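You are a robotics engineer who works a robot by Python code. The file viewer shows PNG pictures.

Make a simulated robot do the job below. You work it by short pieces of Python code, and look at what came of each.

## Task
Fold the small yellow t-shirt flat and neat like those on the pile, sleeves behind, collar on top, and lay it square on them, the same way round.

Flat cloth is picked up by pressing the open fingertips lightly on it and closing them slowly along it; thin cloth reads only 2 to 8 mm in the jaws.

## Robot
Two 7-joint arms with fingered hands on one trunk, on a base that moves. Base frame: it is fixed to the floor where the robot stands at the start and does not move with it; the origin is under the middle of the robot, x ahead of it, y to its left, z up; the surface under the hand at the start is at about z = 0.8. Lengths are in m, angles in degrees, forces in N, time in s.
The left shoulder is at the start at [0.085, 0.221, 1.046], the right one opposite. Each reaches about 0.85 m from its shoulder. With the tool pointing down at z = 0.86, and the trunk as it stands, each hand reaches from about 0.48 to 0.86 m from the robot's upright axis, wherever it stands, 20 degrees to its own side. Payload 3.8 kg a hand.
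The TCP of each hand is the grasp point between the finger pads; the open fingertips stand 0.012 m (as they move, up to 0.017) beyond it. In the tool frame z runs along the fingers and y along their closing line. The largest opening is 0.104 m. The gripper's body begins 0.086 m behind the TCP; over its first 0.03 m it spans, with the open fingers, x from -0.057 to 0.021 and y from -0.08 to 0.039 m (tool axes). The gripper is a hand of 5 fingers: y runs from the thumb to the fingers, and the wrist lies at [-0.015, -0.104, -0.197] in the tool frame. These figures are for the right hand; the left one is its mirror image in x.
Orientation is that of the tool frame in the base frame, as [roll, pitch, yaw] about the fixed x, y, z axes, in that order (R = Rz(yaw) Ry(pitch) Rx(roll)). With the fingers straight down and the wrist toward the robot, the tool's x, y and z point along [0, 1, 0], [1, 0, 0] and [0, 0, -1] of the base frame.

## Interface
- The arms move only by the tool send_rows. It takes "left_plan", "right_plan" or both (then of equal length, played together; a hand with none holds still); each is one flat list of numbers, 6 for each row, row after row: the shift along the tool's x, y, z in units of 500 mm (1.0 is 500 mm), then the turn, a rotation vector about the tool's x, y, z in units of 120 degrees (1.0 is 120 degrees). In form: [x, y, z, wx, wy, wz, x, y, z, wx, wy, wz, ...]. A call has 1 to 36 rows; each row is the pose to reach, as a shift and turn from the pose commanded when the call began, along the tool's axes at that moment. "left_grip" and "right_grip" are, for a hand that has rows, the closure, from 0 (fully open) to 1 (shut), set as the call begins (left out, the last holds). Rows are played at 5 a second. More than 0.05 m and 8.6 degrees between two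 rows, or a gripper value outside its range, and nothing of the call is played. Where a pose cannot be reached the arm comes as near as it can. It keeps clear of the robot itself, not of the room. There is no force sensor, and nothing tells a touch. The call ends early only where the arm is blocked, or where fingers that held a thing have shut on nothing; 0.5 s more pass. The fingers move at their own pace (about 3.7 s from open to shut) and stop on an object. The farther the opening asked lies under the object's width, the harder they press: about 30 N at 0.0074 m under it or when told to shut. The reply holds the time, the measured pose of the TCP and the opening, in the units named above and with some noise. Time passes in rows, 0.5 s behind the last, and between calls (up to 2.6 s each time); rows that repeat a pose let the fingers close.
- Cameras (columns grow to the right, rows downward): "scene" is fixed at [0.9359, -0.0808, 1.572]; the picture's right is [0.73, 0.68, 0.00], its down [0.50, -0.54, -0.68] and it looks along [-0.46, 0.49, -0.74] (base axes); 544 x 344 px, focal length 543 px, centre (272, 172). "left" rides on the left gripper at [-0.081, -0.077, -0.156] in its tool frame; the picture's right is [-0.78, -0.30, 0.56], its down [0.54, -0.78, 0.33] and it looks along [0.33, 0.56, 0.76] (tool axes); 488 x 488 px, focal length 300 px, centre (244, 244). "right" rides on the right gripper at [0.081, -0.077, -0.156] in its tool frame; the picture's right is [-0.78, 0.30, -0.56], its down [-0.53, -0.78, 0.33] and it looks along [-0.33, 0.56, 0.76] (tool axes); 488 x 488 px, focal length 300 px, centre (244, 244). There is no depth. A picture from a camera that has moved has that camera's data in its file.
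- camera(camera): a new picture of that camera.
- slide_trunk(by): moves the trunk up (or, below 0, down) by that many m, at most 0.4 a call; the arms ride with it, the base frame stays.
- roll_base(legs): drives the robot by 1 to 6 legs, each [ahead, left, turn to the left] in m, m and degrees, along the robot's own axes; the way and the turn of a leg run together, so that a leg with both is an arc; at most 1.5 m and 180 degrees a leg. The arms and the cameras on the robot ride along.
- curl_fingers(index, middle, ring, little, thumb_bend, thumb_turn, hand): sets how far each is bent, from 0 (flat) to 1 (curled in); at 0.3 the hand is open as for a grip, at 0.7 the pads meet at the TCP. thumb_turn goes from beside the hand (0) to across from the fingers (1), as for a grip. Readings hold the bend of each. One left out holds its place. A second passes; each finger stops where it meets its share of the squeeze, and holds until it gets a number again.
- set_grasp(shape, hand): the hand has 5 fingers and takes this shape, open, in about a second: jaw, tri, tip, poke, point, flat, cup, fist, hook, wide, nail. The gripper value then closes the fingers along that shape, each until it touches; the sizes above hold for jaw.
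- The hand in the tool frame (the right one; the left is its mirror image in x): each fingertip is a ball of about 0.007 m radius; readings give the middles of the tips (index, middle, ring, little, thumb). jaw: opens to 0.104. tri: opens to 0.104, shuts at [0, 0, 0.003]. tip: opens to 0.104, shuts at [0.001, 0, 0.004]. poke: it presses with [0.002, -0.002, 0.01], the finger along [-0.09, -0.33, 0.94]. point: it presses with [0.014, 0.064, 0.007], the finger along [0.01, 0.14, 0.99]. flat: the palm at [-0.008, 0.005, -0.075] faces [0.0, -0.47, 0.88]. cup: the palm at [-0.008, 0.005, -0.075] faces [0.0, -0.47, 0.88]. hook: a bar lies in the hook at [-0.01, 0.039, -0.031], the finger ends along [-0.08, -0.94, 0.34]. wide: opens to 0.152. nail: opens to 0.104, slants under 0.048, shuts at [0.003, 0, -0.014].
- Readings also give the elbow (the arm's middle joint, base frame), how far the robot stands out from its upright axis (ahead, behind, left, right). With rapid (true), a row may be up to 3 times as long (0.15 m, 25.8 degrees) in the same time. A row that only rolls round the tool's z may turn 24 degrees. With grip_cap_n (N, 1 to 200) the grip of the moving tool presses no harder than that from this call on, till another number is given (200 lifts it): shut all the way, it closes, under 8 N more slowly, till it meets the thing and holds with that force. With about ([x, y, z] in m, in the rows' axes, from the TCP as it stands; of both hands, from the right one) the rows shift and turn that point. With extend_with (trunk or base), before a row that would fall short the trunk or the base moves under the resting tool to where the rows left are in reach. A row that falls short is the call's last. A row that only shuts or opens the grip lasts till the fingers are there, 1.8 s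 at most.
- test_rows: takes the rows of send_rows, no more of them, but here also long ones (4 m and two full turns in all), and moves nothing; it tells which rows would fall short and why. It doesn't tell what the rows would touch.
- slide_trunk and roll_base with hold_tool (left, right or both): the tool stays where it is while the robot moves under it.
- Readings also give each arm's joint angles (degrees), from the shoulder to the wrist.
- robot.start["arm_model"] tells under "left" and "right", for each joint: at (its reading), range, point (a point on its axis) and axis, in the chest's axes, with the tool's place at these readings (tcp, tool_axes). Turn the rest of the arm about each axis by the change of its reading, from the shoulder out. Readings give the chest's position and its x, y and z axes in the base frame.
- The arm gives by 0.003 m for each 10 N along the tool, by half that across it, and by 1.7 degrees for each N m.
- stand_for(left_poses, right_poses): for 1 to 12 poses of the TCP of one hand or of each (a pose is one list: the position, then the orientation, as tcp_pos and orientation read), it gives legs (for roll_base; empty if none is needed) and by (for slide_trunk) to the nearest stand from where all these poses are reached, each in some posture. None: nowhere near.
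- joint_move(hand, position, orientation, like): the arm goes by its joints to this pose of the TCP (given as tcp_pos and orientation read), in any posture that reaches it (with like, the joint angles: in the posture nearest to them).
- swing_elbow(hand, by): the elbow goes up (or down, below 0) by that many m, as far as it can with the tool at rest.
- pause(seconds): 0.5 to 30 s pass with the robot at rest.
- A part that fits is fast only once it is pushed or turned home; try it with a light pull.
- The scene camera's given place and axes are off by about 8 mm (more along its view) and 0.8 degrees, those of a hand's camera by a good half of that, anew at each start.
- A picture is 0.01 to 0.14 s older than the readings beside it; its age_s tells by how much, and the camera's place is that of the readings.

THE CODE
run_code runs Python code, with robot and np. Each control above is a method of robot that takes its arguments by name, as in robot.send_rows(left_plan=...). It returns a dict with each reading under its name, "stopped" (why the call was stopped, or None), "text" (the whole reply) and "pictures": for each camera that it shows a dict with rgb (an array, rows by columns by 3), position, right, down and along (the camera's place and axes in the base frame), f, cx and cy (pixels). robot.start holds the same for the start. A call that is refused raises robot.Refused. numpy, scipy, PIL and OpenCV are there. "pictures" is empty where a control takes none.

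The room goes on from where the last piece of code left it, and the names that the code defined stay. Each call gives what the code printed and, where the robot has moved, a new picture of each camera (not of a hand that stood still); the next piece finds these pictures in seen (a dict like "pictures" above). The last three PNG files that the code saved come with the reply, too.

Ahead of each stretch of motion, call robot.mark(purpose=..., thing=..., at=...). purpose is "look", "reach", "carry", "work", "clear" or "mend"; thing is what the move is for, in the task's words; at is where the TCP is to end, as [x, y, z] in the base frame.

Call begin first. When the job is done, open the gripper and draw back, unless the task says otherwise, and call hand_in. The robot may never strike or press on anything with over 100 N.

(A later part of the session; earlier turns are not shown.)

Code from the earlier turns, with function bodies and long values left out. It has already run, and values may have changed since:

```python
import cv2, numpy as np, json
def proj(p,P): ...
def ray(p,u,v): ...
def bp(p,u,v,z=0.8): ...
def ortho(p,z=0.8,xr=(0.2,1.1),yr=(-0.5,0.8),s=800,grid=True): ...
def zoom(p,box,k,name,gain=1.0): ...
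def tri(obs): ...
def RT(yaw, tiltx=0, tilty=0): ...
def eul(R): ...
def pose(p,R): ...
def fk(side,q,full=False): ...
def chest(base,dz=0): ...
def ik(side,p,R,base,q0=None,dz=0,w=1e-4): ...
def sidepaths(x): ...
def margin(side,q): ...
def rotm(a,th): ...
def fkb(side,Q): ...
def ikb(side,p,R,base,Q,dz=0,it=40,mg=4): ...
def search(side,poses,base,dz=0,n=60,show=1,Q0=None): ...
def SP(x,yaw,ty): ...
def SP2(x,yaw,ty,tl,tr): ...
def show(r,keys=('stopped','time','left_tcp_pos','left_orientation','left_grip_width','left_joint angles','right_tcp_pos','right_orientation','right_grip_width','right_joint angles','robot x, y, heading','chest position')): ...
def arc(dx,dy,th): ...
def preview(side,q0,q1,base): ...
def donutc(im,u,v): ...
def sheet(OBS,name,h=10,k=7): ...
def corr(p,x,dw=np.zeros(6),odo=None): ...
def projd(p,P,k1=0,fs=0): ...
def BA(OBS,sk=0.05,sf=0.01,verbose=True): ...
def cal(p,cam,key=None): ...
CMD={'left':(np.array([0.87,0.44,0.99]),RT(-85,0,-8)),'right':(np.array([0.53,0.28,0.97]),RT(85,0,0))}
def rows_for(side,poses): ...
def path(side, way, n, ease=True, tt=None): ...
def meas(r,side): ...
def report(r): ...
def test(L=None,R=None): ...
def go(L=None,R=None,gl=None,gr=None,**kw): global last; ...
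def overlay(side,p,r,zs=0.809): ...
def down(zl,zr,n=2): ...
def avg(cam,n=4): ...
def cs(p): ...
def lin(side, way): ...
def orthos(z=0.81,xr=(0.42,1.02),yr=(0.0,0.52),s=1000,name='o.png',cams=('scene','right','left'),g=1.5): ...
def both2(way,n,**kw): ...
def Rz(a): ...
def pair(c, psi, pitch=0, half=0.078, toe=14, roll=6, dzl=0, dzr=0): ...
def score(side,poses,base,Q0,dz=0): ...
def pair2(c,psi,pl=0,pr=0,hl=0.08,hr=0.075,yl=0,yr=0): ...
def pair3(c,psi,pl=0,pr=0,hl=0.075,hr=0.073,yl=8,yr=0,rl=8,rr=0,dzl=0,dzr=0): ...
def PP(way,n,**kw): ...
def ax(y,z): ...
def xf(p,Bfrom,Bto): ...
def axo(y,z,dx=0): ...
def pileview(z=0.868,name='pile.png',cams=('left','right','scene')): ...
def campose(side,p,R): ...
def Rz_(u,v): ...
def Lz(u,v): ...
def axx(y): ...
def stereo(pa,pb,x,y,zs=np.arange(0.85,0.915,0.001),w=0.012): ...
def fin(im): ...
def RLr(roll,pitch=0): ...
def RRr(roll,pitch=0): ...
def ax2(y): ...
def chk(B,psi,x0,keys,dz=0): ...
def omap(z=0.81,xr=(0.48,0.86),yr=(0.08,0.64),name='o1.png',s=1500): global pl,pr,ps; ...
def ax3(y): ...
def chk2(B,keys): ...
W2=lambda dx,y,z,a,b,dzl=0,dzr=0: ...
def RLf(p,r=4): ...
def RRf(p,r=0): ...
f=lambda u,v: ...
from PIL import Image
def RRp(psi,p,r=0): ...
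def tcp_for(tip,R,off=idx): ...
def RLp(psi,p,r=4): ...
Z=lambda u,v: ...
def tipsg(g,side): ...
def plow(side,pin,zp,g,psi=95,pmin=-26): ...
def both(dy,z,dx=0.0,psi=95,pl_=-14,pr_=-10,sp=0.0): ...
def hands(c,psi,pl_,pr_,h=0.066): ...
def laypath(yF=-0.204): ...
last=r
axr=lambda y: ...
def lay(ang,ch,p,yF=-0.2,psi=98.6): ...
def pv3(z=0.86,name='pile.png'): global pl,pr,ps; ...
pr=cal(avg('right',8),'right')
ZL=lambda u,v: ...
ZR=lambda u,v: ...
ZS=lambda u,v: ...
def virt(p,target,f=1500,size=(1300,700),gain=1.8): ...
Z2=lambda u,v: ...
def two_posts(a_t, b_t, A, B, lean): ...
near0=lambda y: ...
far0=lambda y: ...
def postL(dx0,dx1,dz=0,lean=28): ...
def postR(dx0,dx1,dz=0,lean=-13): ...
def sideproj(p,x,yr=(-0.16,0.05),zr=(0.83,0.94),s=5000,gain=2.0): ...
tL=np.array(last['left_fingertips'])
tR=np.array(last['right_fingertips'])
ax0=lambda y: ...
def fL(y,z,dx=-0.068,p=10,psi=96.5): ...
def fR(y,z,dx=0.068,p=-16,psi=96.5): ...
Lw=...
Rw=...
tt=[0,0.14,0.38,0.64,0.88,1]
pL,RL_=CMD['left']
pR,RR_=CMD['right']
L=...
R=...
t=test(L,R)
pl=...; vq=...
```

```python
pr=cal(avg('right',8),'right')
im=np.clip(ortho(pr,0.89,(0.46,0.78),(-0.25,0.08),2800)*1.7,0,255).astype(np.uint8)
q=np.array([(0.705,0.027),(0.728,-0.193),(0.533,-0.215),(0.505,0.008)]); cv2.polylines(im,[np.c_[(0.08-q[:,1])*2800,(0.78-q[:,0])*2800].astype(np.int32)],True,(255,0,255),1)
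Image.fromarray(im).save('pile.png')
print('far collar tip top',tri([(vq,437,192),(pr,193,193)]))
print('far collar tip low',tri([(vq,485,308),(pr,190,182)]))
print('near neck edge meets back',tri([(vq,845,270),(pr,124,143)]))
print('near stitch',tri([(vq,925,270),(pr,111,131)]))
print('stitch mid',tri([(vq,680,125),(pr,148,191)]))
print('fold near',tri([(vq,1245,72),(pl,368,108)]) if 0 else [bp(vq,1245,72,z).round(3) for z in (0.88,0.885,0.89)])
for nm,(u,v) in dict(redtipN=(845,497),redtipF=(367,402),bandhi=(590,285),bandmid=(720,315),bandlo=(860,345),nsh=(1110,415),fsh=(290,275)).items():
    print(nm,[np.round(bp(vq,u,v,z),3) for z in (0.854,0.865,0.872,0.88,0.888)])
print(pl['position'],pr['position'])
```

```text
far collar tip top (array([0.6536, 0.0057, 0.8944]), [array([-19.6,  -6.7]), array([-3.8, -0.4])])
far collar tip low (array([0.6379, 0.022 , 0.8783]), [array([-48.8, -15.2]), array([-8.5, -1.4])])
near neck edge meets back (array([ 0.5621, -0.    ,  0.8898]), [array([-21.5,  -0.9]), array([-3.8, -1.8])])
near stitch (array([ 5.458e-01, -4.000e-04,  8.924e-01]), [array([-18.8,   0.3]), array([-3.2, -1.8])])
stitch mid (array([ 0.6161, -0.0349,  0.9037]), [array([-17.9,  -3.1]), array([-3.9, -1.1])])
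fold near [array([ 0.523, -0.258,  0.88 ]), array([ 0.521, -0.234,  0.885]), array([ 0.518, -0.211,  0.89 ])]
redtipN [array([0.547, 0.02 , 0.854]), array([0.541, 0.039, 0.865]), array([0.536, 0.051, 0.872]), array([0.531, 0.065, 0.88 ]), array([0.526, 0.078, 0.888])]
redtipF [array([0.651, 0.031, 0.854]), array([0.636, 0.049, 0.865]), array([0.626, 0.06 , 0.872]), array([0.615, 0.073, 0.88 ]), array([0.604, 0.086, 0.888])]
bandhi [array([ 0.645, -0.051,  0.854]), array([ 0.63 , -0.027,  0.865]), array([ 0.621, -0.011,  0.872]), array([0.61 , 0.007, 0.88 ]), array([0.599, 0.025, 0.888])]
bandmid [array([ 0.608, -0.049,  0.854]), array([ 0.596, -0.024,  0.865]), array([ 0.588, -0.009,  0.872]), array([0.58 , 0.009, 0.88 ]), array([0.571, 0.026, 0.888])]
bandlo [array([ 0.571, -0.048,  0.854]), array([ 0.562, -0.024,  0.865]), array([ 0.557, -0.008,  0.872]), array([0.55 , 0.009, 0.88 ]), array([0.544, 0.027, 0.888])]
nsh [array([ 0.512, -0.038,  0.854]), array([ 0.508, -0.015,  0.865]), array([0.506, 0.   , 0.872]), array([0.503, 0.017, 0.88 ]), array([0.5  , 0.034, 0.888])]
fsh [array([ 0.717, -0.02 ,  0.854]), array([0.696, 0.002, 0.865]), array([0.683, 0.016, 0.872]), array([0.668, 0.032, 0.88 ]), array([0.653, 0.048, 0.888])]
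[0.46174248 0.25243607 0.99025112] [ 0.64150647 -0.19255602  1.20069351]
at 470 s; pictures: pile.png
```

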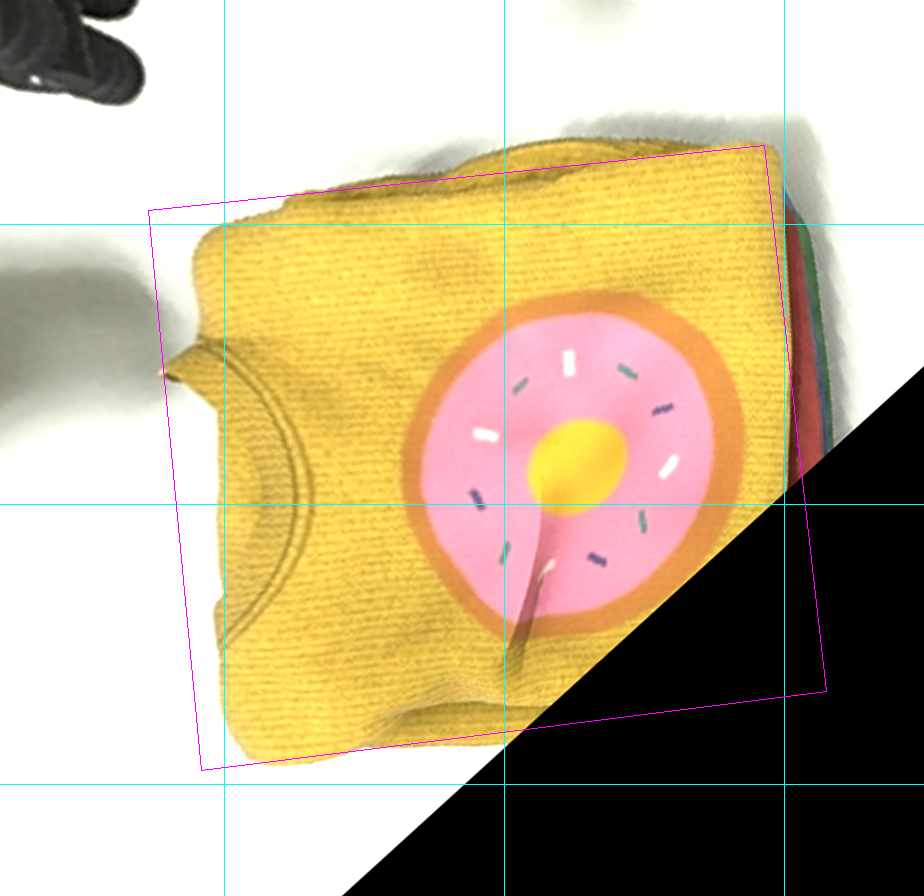

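```python
tL=np.array(last['left_fingertips'])
def thL(x,y,z,p=-50,psi=98,r=0):
    Rm=RLp(psi,p,r); return np.array([x,y,z])-Rm@tL[4],Rm
L=path('left',[thL(0.596,0.09,0.874,-46,102),thL(0.602,0.035,0.87),thL(0.607,-0.014,0.87)],13)
L2=[thL(0.607,-0.014-0.004*s,0.87+0.045*s) for s in np.arange(1,9)/8]
t=test(L+L2,None)
def lv(tg=(0.58,-0.01,0.88),f=900):
    global pl,pr,vq
    pl=cal(avg('left',6),'left'); pr=cal(avg('right',4),'right')
    vq=virt(pl,tg,f=f,size=(1200,700)); Image.fromarray(vq['rgb']).save('v1.png'); zoom(pr,(0,60,300,420),3,'z1.png',1.6)
if 'every row' in t['text']:
    robot.mark(purpose='mend',thing='small yellow t-shirt (untuck the collar edge)',at=[float(v) for v in L2[-1][0]])
    r=go(L,None); lv()
```

```text
every row is in reach
left fingertips at the last pose, as now bent (base frame): [[0.611, -0.09, 0.997], [0.628, -0.088, 0.997], [0.643, -0.083, 1.0], [0.657, -0.067, 1.01], [0.607, -0.02, 0.915]]
t 472.6 stopped None
  left cmd [ 0.6115 -0.0461  0.9132] err mm [-0.1 -1.8  0.5] rot [ 0.4  0.1 -0. ] w 0.0927 q [63, 46, -45, 93, 142, -63, -75]
     tips [[-0.0061, 0.0548, 0.0047], [0.0112, 0.0536, 0.0035], [0.0274, 0.0545, -0.0002], [0.0431, 0.053, -0.0176], [0.0, -0.0543, 0.0033]]
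  right cmd [ 0.715 -0.115  1.04 ] err mm [-0.4 -0.9  0.6] rot [-0.1 -0.1 -0. ] w 0.091 q [118, 21, -74, 58, 112, -90, -41]
     tips [[0.0049, 0.0541, 0.0043], [-0.0112, 0.0543, 0.0031], [-0.0266, 0.0548, 0.0], [-0.0425, 0.0538, -0.017], [0.0006, -0.0541, 0.0026]]
at 473 s; pictures: scene, left, v1.png, z1.png
```

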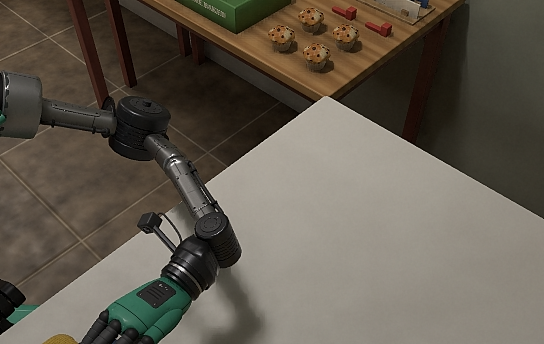

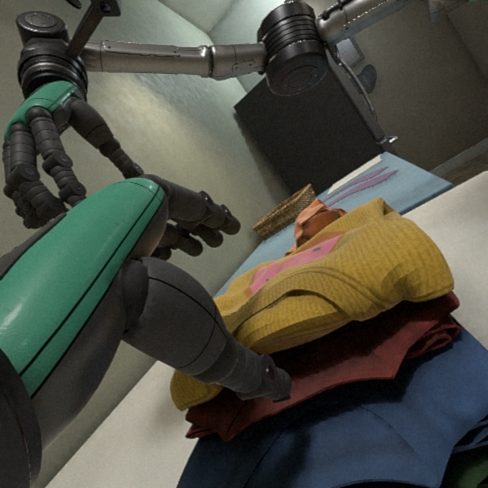

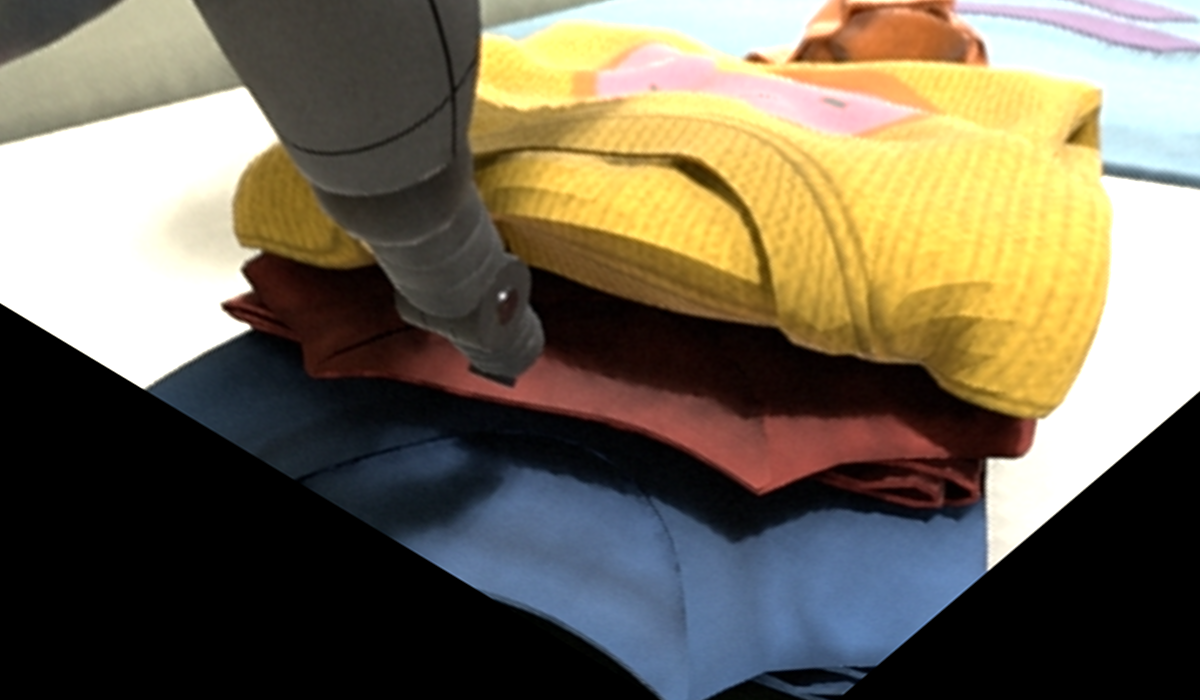

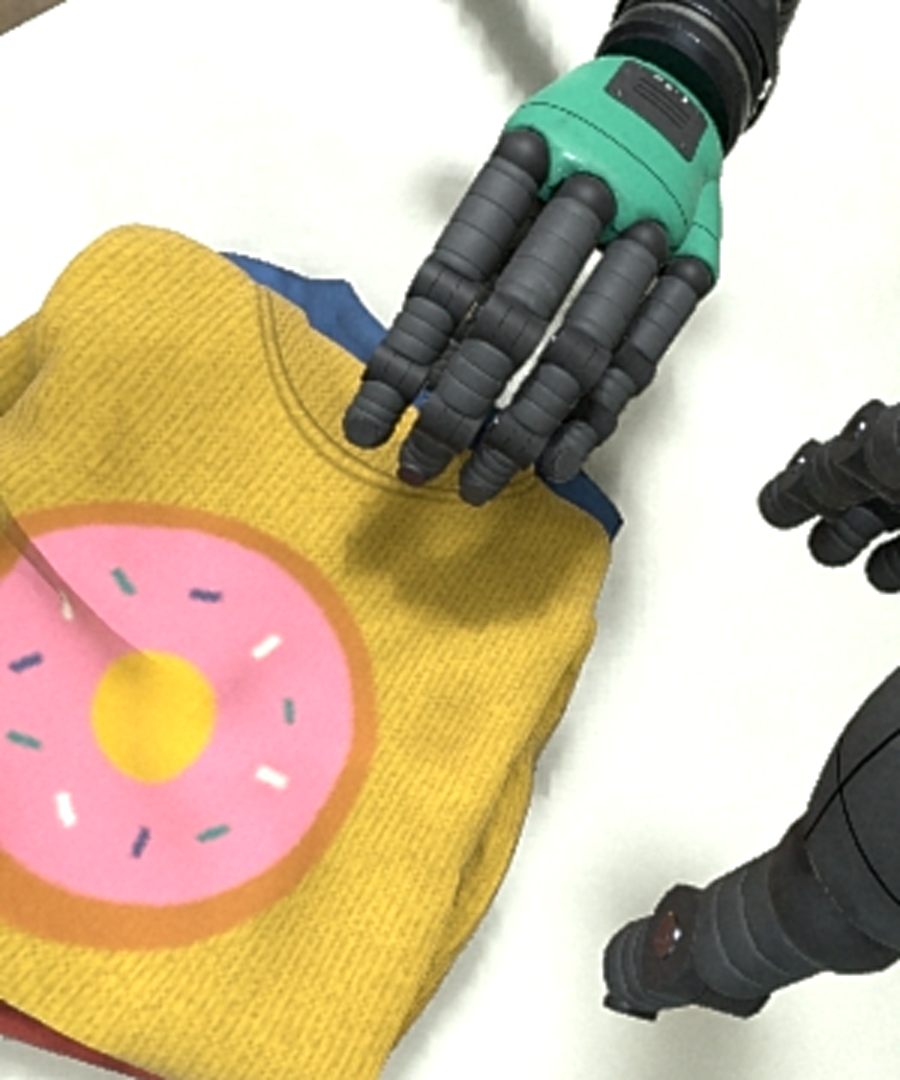

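```python
pr=cal(avg('right',8),'right')
ims=[]
for z in (0.89,0.85):
    im=np.clip(ortho(pr,z,(0.46,0.78),(-0.30,0.08),2000)*1.7,0,255).astype(np.uint8)
    q=np.array([(0.705,0.027),(0.728,-0.193),(0.533,-0.215),(0.505,0.008)]); cv2.polylines(im,[np.c_[(0.08-q[:,1])*2000,(0.78-q[:,0])*2000].astype(np.int32)],True,(255,0,255),1); ims.append(im)
Image.fromarray(np.hstack(ims)).save('pile.png')
for nm,(u,v,z) in dict(redtipN=(762,493,0.854),redtipF=(315,377,0.852),redmid=(560,412,0.855),bluetipN=(695,700,0.832),nsh=(1040,415,0.872),thumbcorner=(512,385,0.86)).items():
    print(nm,[np.round(bp(vq,u,v,z+d),3) for d in (-0.004,0,0.004)])
print(pl['position'])
zoom(pl,(200,320,330,440),8,'z2.png',2.5)
```

```text
redtipN [array([ 0.553, -0.025,  0.85 ]), array([ 0.551, -0.02 ,  0.854]), array([ 0.55 , -0.015,  0.858])]
redtipF [array([ 0.662, -0.015,  0.848]), array([ 0.656, -0.01 ,  0.852]), array([ 0.65 , -0.005,  0.856])]
redmid [array([ 0.601, -0.028,  0.851]), array([ 0.597, -0.022,  0.855]), array([ 0.594, -0.017,  0.859])]
bluetipN [array([0.55 , 0.008, 0.828]), array([0.549, 0.011, 0.832]), array([0.547, 0.014, 0.836])]
nsh [array([ 0.512, -0.049,  0.868]), array([ 0.511, -0.042,  0.872]), array([ 0.511, -0.034,  0.876])]
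thumbcorner [array([ 0.611, -0.025,  0.856]), array([ 0.607, -0.019,  0.86 ]), array([ 0.603, -0.014,  0.864])]
[0.5078225  0.10876401 0.9541176 ]
at 473 s; pictures: pile.png, z2.png
```

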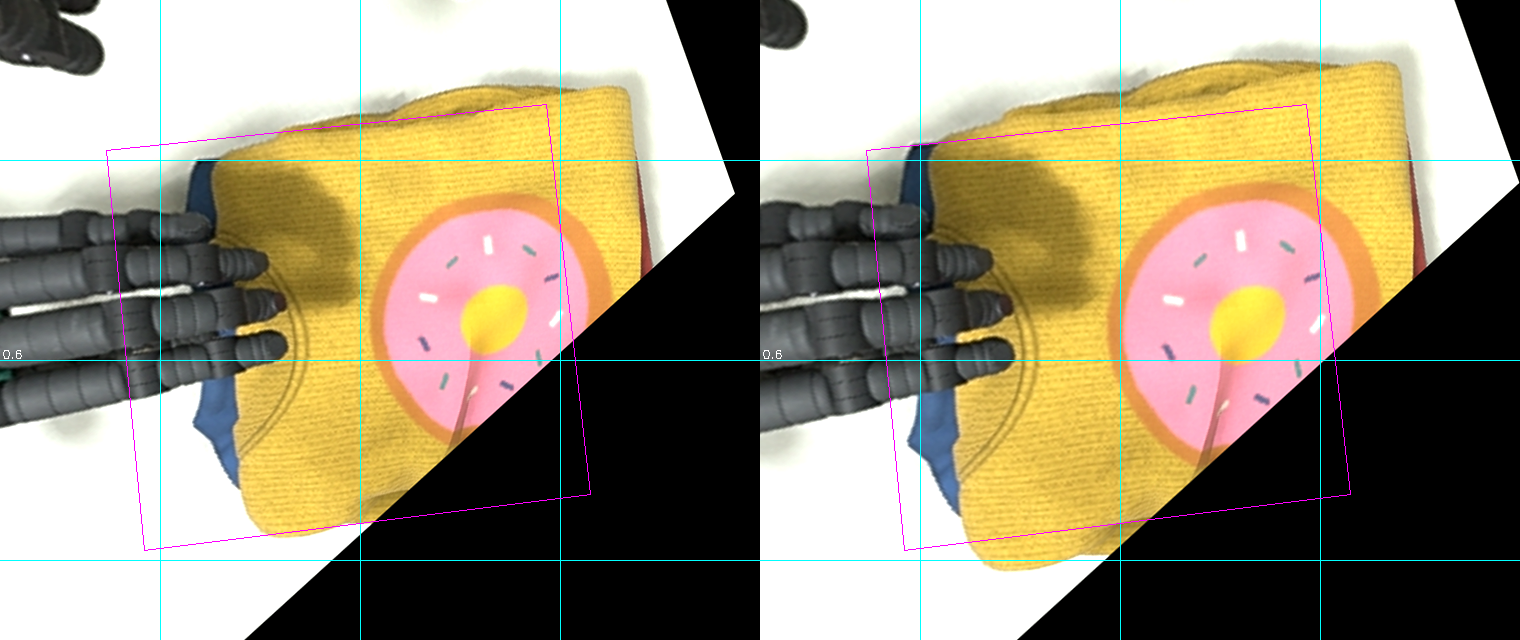

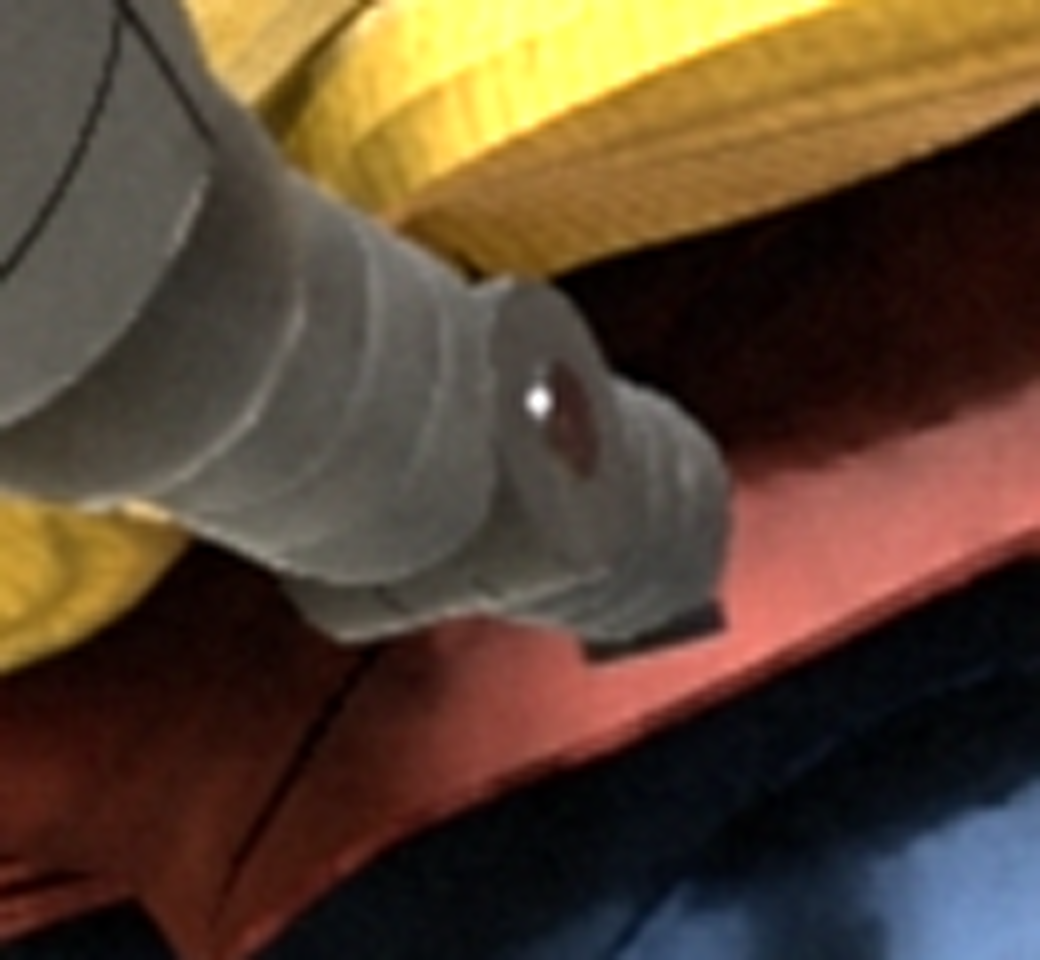

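```python
def two_posts2(a_t,b_t,A,B,lean,toward):
    e1=np.array(b_t)-a_t; e1/=np.linalg.norm(e1); z=np.array([0,0,1.]); e2=z-e1*(z@e1); e2/=np.linalg.norm(e2); e3=np.cross(e1,e2)
    f1=np.array(B,float)-A; f1/=np.linalg.norm(f1); dn=np.array([0,0,-1.]); d=dn-f1*(dn@f1); d/=np.linalg.norm(d); h=np.cross(f1,d); h*=np.sign(h@toward)
    f2=d*np.cos(np.radians(lean))+h*np.sin(np.radians(lean)); f3=np.cross(f1,f2)
    R=np.c_[f1,f2,f3]@np.c_[e1,e2,e3].T
    return np.array(A,float)-R@a_t,R
tR=np.array(last['right_fingertips'])
def postE(s,dz=0,lean=12):
    o=np.array([-0.113*s,s,dz])
    return two_posts2(tR[0],tR[4],np.array([0.686,-0.210,0.818])+o,np.array([0.578,-0.2235,0.818])+o,lean,np.array([0,1,0]))
pL,RL_=CMD['left']
Lw=[(pL+[-0.002,0.02,0.012],RL_),((0.575,0.03,0.96),RLp(97,-35,0)),((0.54,0.0,0.965),RLp(96.5,-20,0))]
Rw=[((0.69,-0.22,1.0),RRp(60,-2,0)),((0.645,-0.295,0.92),postE(-0.07,0.1,8)[1]),postE(-0.068,0.03),postE(-0.064,0)]
L=path('left',Lw,20); R=path('right',Rw,20)
R2=[postE(-0.064+0.054*s) for s in np.arange(1,13)/12]; L2=[L[-1]]*12
t=test(L+L2,R+R2)
if 'every row' in t['text']:
    robot.mark(purpose='mend',thing='the pile (push the top shirts back square)',at=[float(v) for v in R2[-1][0]])
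    r=go(L,R); pv3(0.85)
```

```text
every row is in reach
left fingertips at the last pose, as now bent (base frame): [[0.54, -0.054, 0.98], [0.557, -0.052, 0.98], [0.573, -0.049, 0.984], [0.588, -0.041, 0.999], [0.534, 0.049, 0.944]]
right fingertips at the last pose, as now bent (base frame): [[0.687, -0.221, 0.819], [0.688, -0.237, 0.816], [0.69, -0.253, 0.816], [0.69, -0.272, 0.829], [0.58, -0.235, 0.818]]
t 477.7 stopped None
  left cmd [ 0.54  -0.     0.965] err mm [ 0.2 -2.3 -0.3] rot [ 0.1 -0.2  0.2] w 0.0927 q [80, 59, -48, 109, 127, -74, -49]
     tips [[-0.0061, 0.0548, 0.0047], [0.0112, 0.0536, 0.0035], [0.0274, 0.0545, -0.0002], [0.0431, 0.053, -0.0176], [0.0, -0.0543, 0.0033]]
  right cmd [ 0.6398 -0.2841  0.8208] err mm [-0.5 -1.4 -0.2] rot [-0.1  0.  -0.1] w 0.091 q [103, 75, -95, 134, 52, -63, 80]
     tips [[0.0049, 0.0541, 0.0043], [-0.0112, 0.0543, 0.0031], [-0.0266, 0.0548, 0.0], [-0.0425, 0.0538, -0.017], [0.0006, -0.0541, 0.0026]]
at 478 s; pictures: scene, right, left, pile.png, z2.png, z1.png
```

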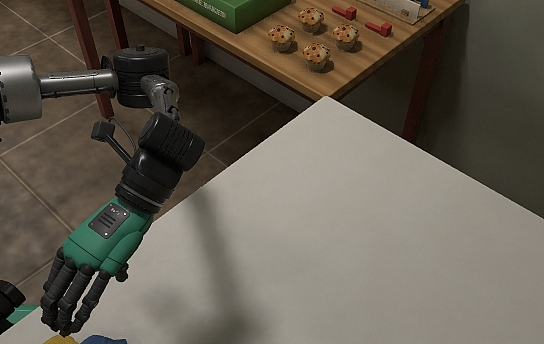

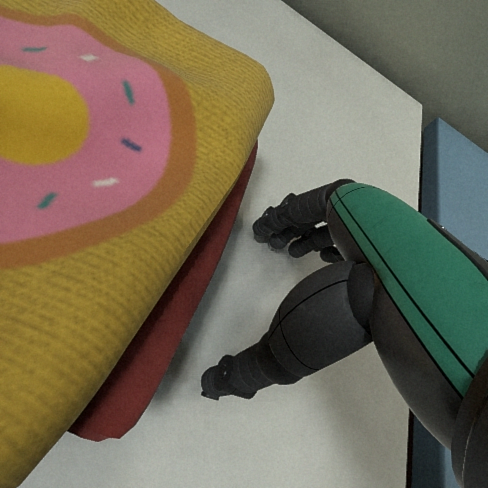

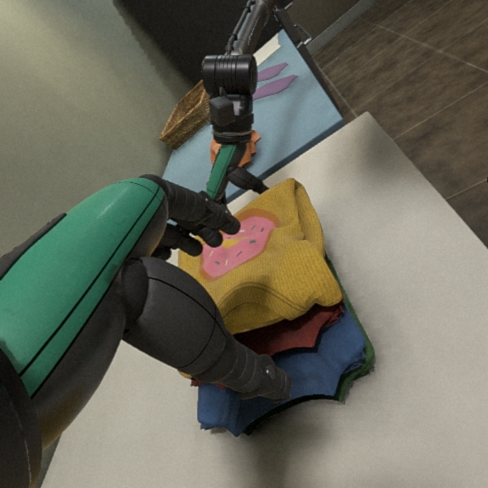

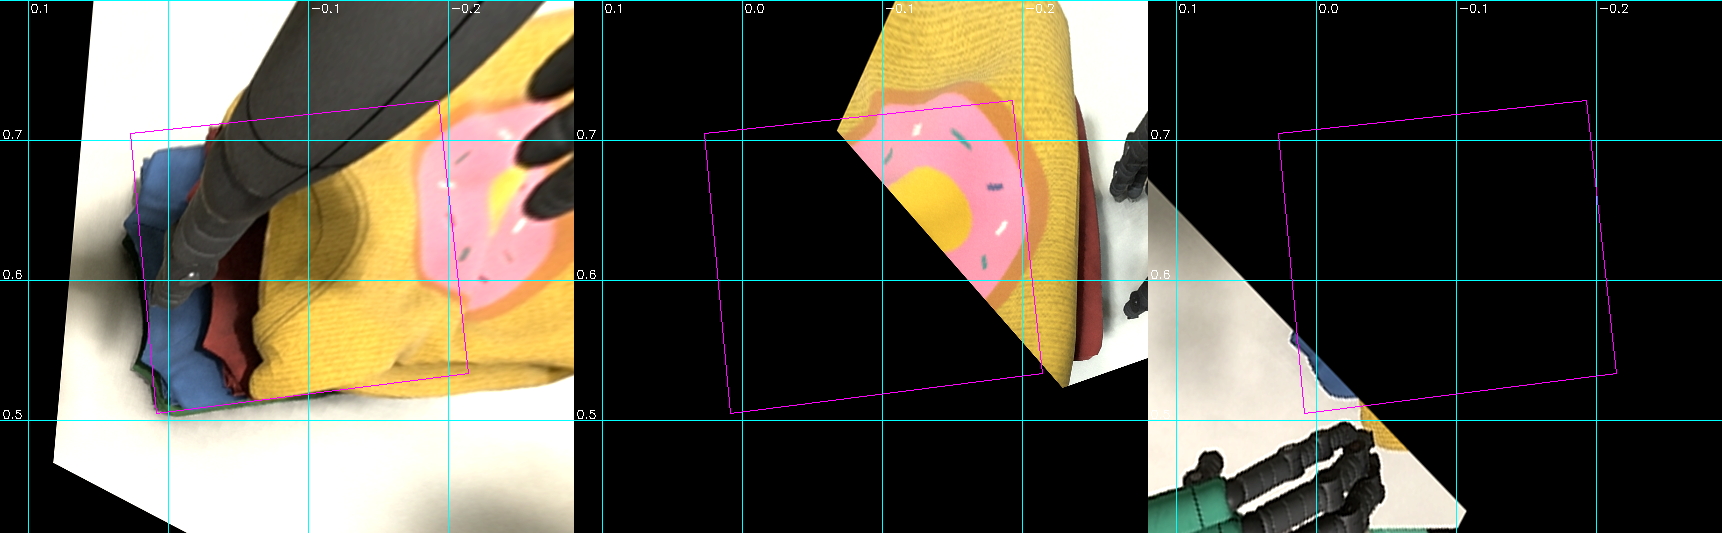

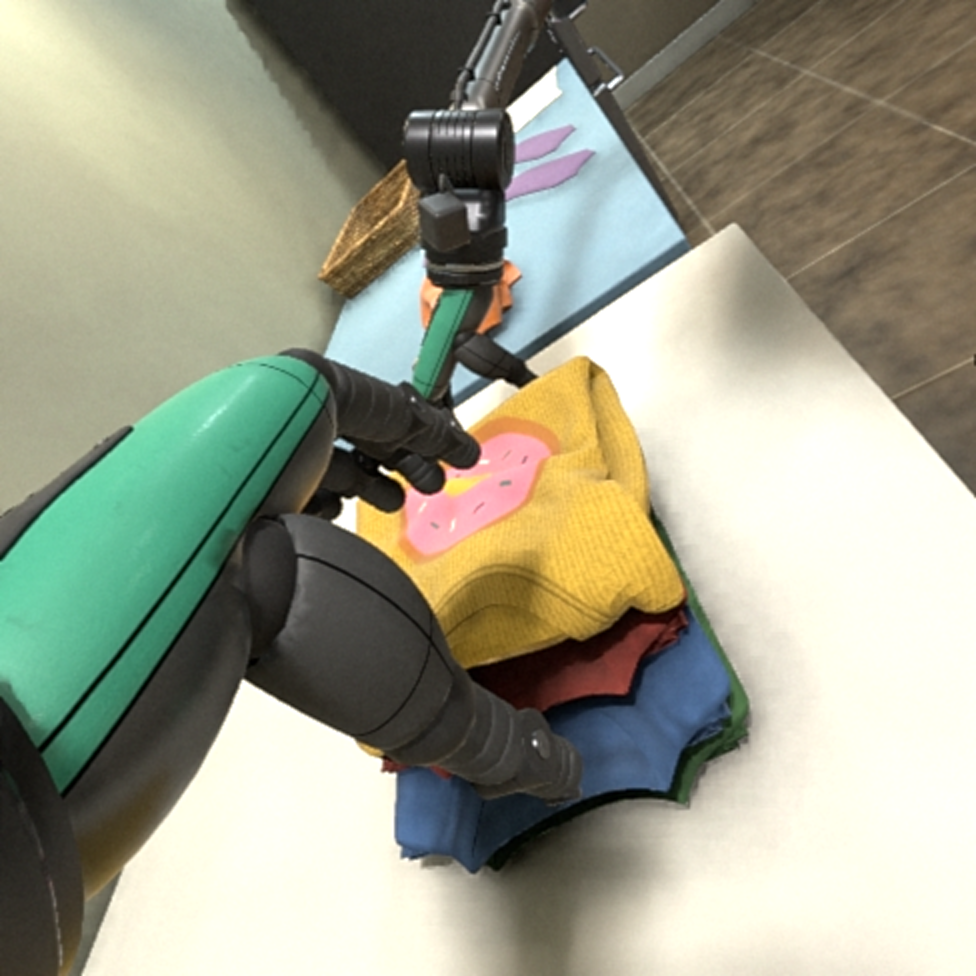

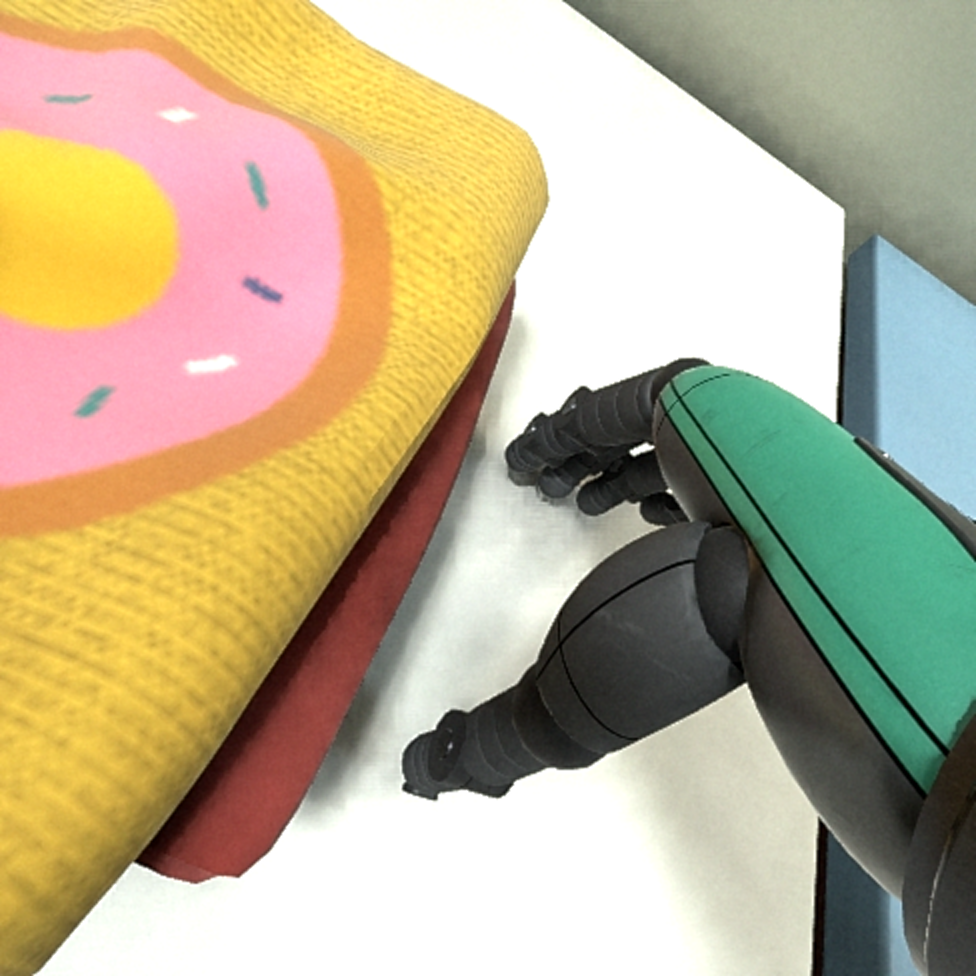

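```python
R2=[postE(-0.064+0.058*s) for s in np.arange(1,14)/13]
t=test(None,R2)
def nearview():
    global pl
    pl=cal(avg('left',6),'left'); ims=[]
    for z in (0.812,0.833,0.854):
        im=np.clip(ortho(pl,z,(0.48,0.74),(-0.08,0.08),2600)*2.0,0,255).astype(np.uint8)
        q=np.array([(0.728,-0.193),(0.705,0.027),(0.655,0.043),(0.547,0.03),(0.505,0.008),(0.533,-0.215)]); cv2.polylines(im,[np.c_[(0.08-q[:,1])*2600,(0.74-q[:,0])*2600].astype(np.int32)],True,(255,0,255),1); ims.append(im)
    Image.fromarray(np.hstack(ims)).save('pile.png'); zoom(pl,(150,150,420,460),4,'z2.png',1.8)
if 'every row' in t['text']:
    r=go(None,R2); nearview()
```

```text
every row is in reach
right fingertips at the last pose, as now bent (base frame): [[0.686, -0.217, 0.819], [0.688, -0.233, 0.816], [0.69, -0.249, 0.816], [0.69, -0.268, 0.829], [0.579, -0.231, 0.818]]
t 480.8 stopped None
  left cmd [ 0.54  -0.     0.965] err mm [ 0.4 -2.   0.5] rot [ 0.  -0.2  0.2] w 0.0927 q [80, 59, -48, 109, 127, -74, -49]
     tips [[-0.0061, 0.0548, 0.0047], [0.0112, 0.0536, 0.0035], [0.0274, 0.0545, -0.0002], [0.0431, 0.053, -0.0176], [0.0, -0.0543, 0.0033]]
  right cmd [ 0.6332 -0.2261  0.8208] err mm [ 0.3 -0.9  1.2] rot [-0.1  0.  -0.1] w 0.093 q [104, 63, -95, 132, 49, -69, 89]
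     tips [[0.0049, 0.0541, 0.0043], [-0.0112, 0.0543, 0.0031], [-0.0266, 0.0548, 0.0], [-0.0425, 0.0538, -0.017], [0.0002, -0.0565, 0.003]]
at 481 s; pictures: scene, right, pile.png, z2.png
```

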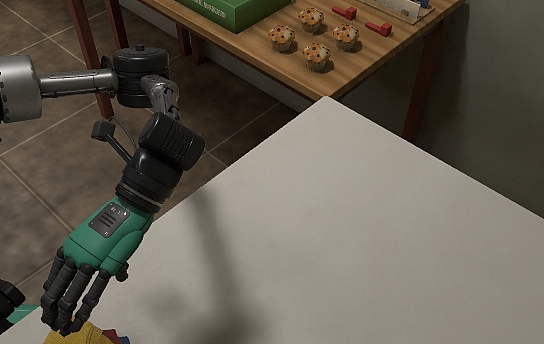

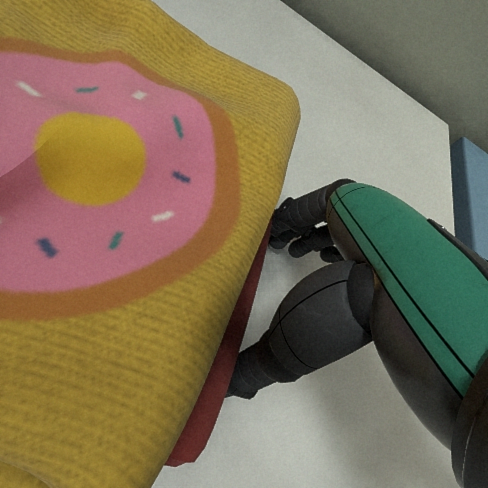

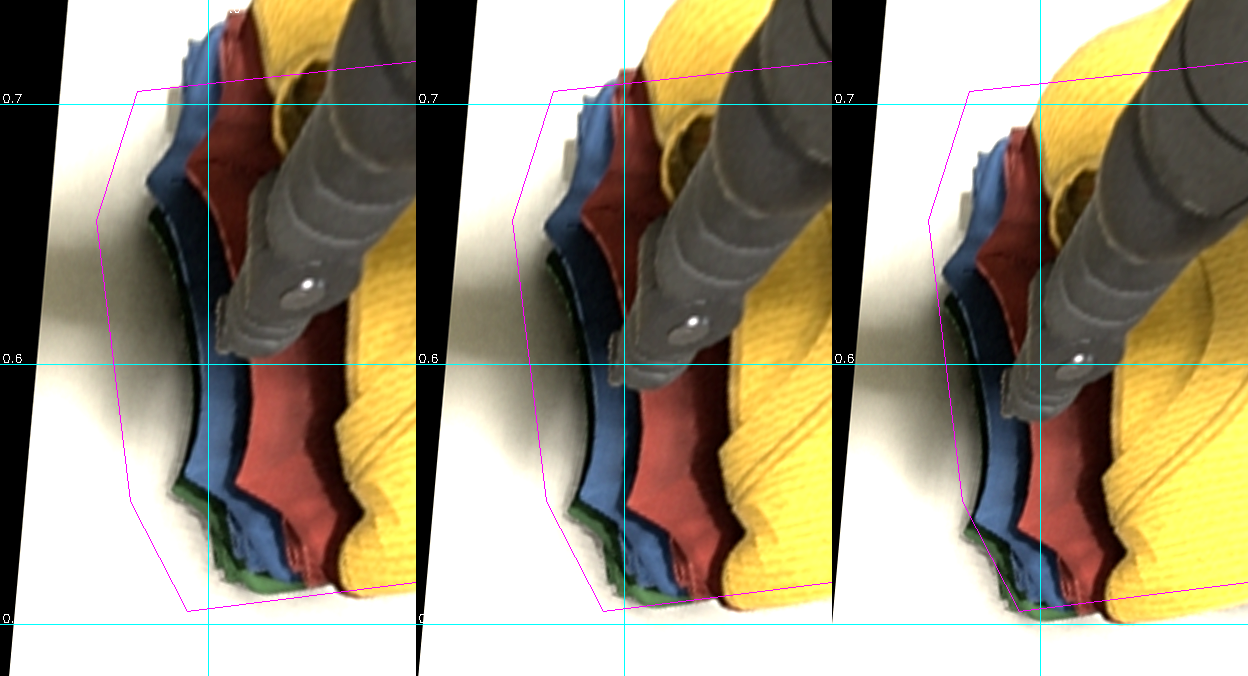

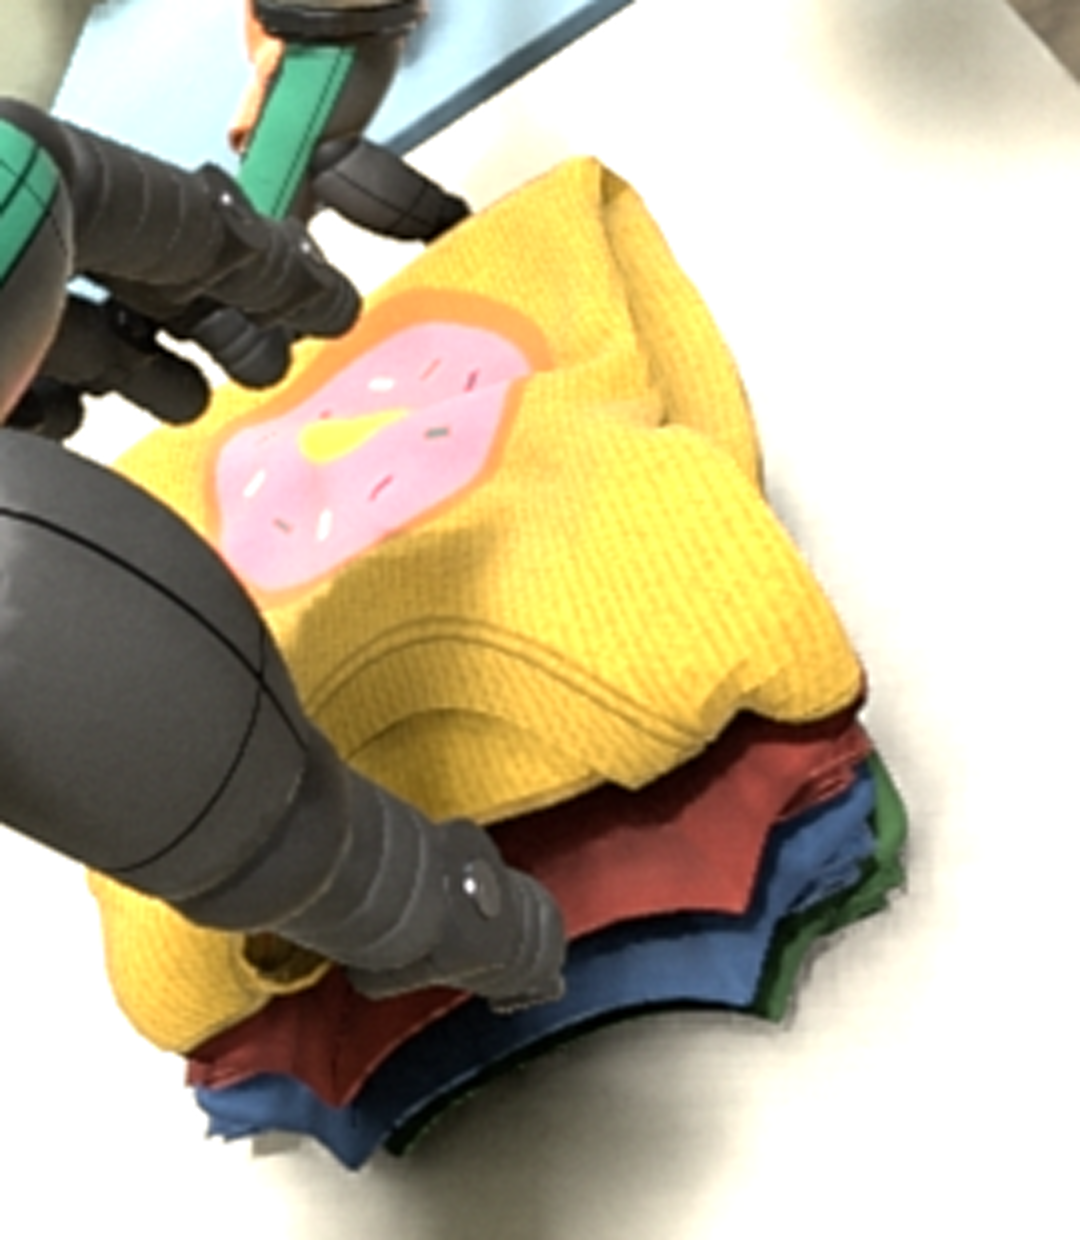

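```python
print(CMD['right'][0],postE(-0.006)[0])
R2=[postE(-0.006+0.014*s,0.003*min(1,2*s),12-2*s) for s in np.arange(1,6)/5]
t=test(None,R2)
if 'every row' in t['text']:
    robot.mark(purpose='mend',thing='the pile (push the top shirts back square)',at=[float(v) for v in R2[-1][0]])
    r=go(None,R2); nearview()
    ps=cs(avg('scene',4)); zoom(ps,(20,280,160,344),6,'z3.png',1.8)
```

```text
[ 0.63320698 -0.22611501  0.82080121] [ 0.63320698 -0.22611501  0.82080121]
every row is in reach
right fingertips at the last pose, as now bent (base frame): [[0.685, -0.203, 0.822], [0.686, -0.219, 0.82], [0.688, -0.235, 0.82], [0.688, -0.254, 0.834], [0.576, -0.217, 0.821]]
t 482.2 stopped None
  left cmd [ 0.54  -0.     0.965] err mm [ 0.4 -2.   0.5] rot [ 0.  -0.2  0.2] w 0.0927 q [80, 59, -48, 109, 127, -74, -49]
     tips [[-0.0061, 0.0548, 0.0047], [0.0112, 0.0536, 0.0035], [0.0274, 0.0545, -0.0002], [0.0431, 0.053, -0.0176], [0.0, -0.0543, 0.0033]]
  right cmd [ 0.6316 -0.212   0.8239] err mm [-0.6 -0.6  0.4] rot [ 0.4  0.  -0.2] w 0.091 q [104, 59, -94, 131, 49, -72, 90]
     tips [[0.0057, 0.0541, 0.0031], [-0.0112, 0.0543, 0.0031], [-0.0266, 0.0548, 0.0], [-0.0425, 0.0538, -0.017], [-0.0002, -0.0539, 0.0026]]
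at 482 s; pictures: scene, right, pile.png, z2.png, z3.png
```

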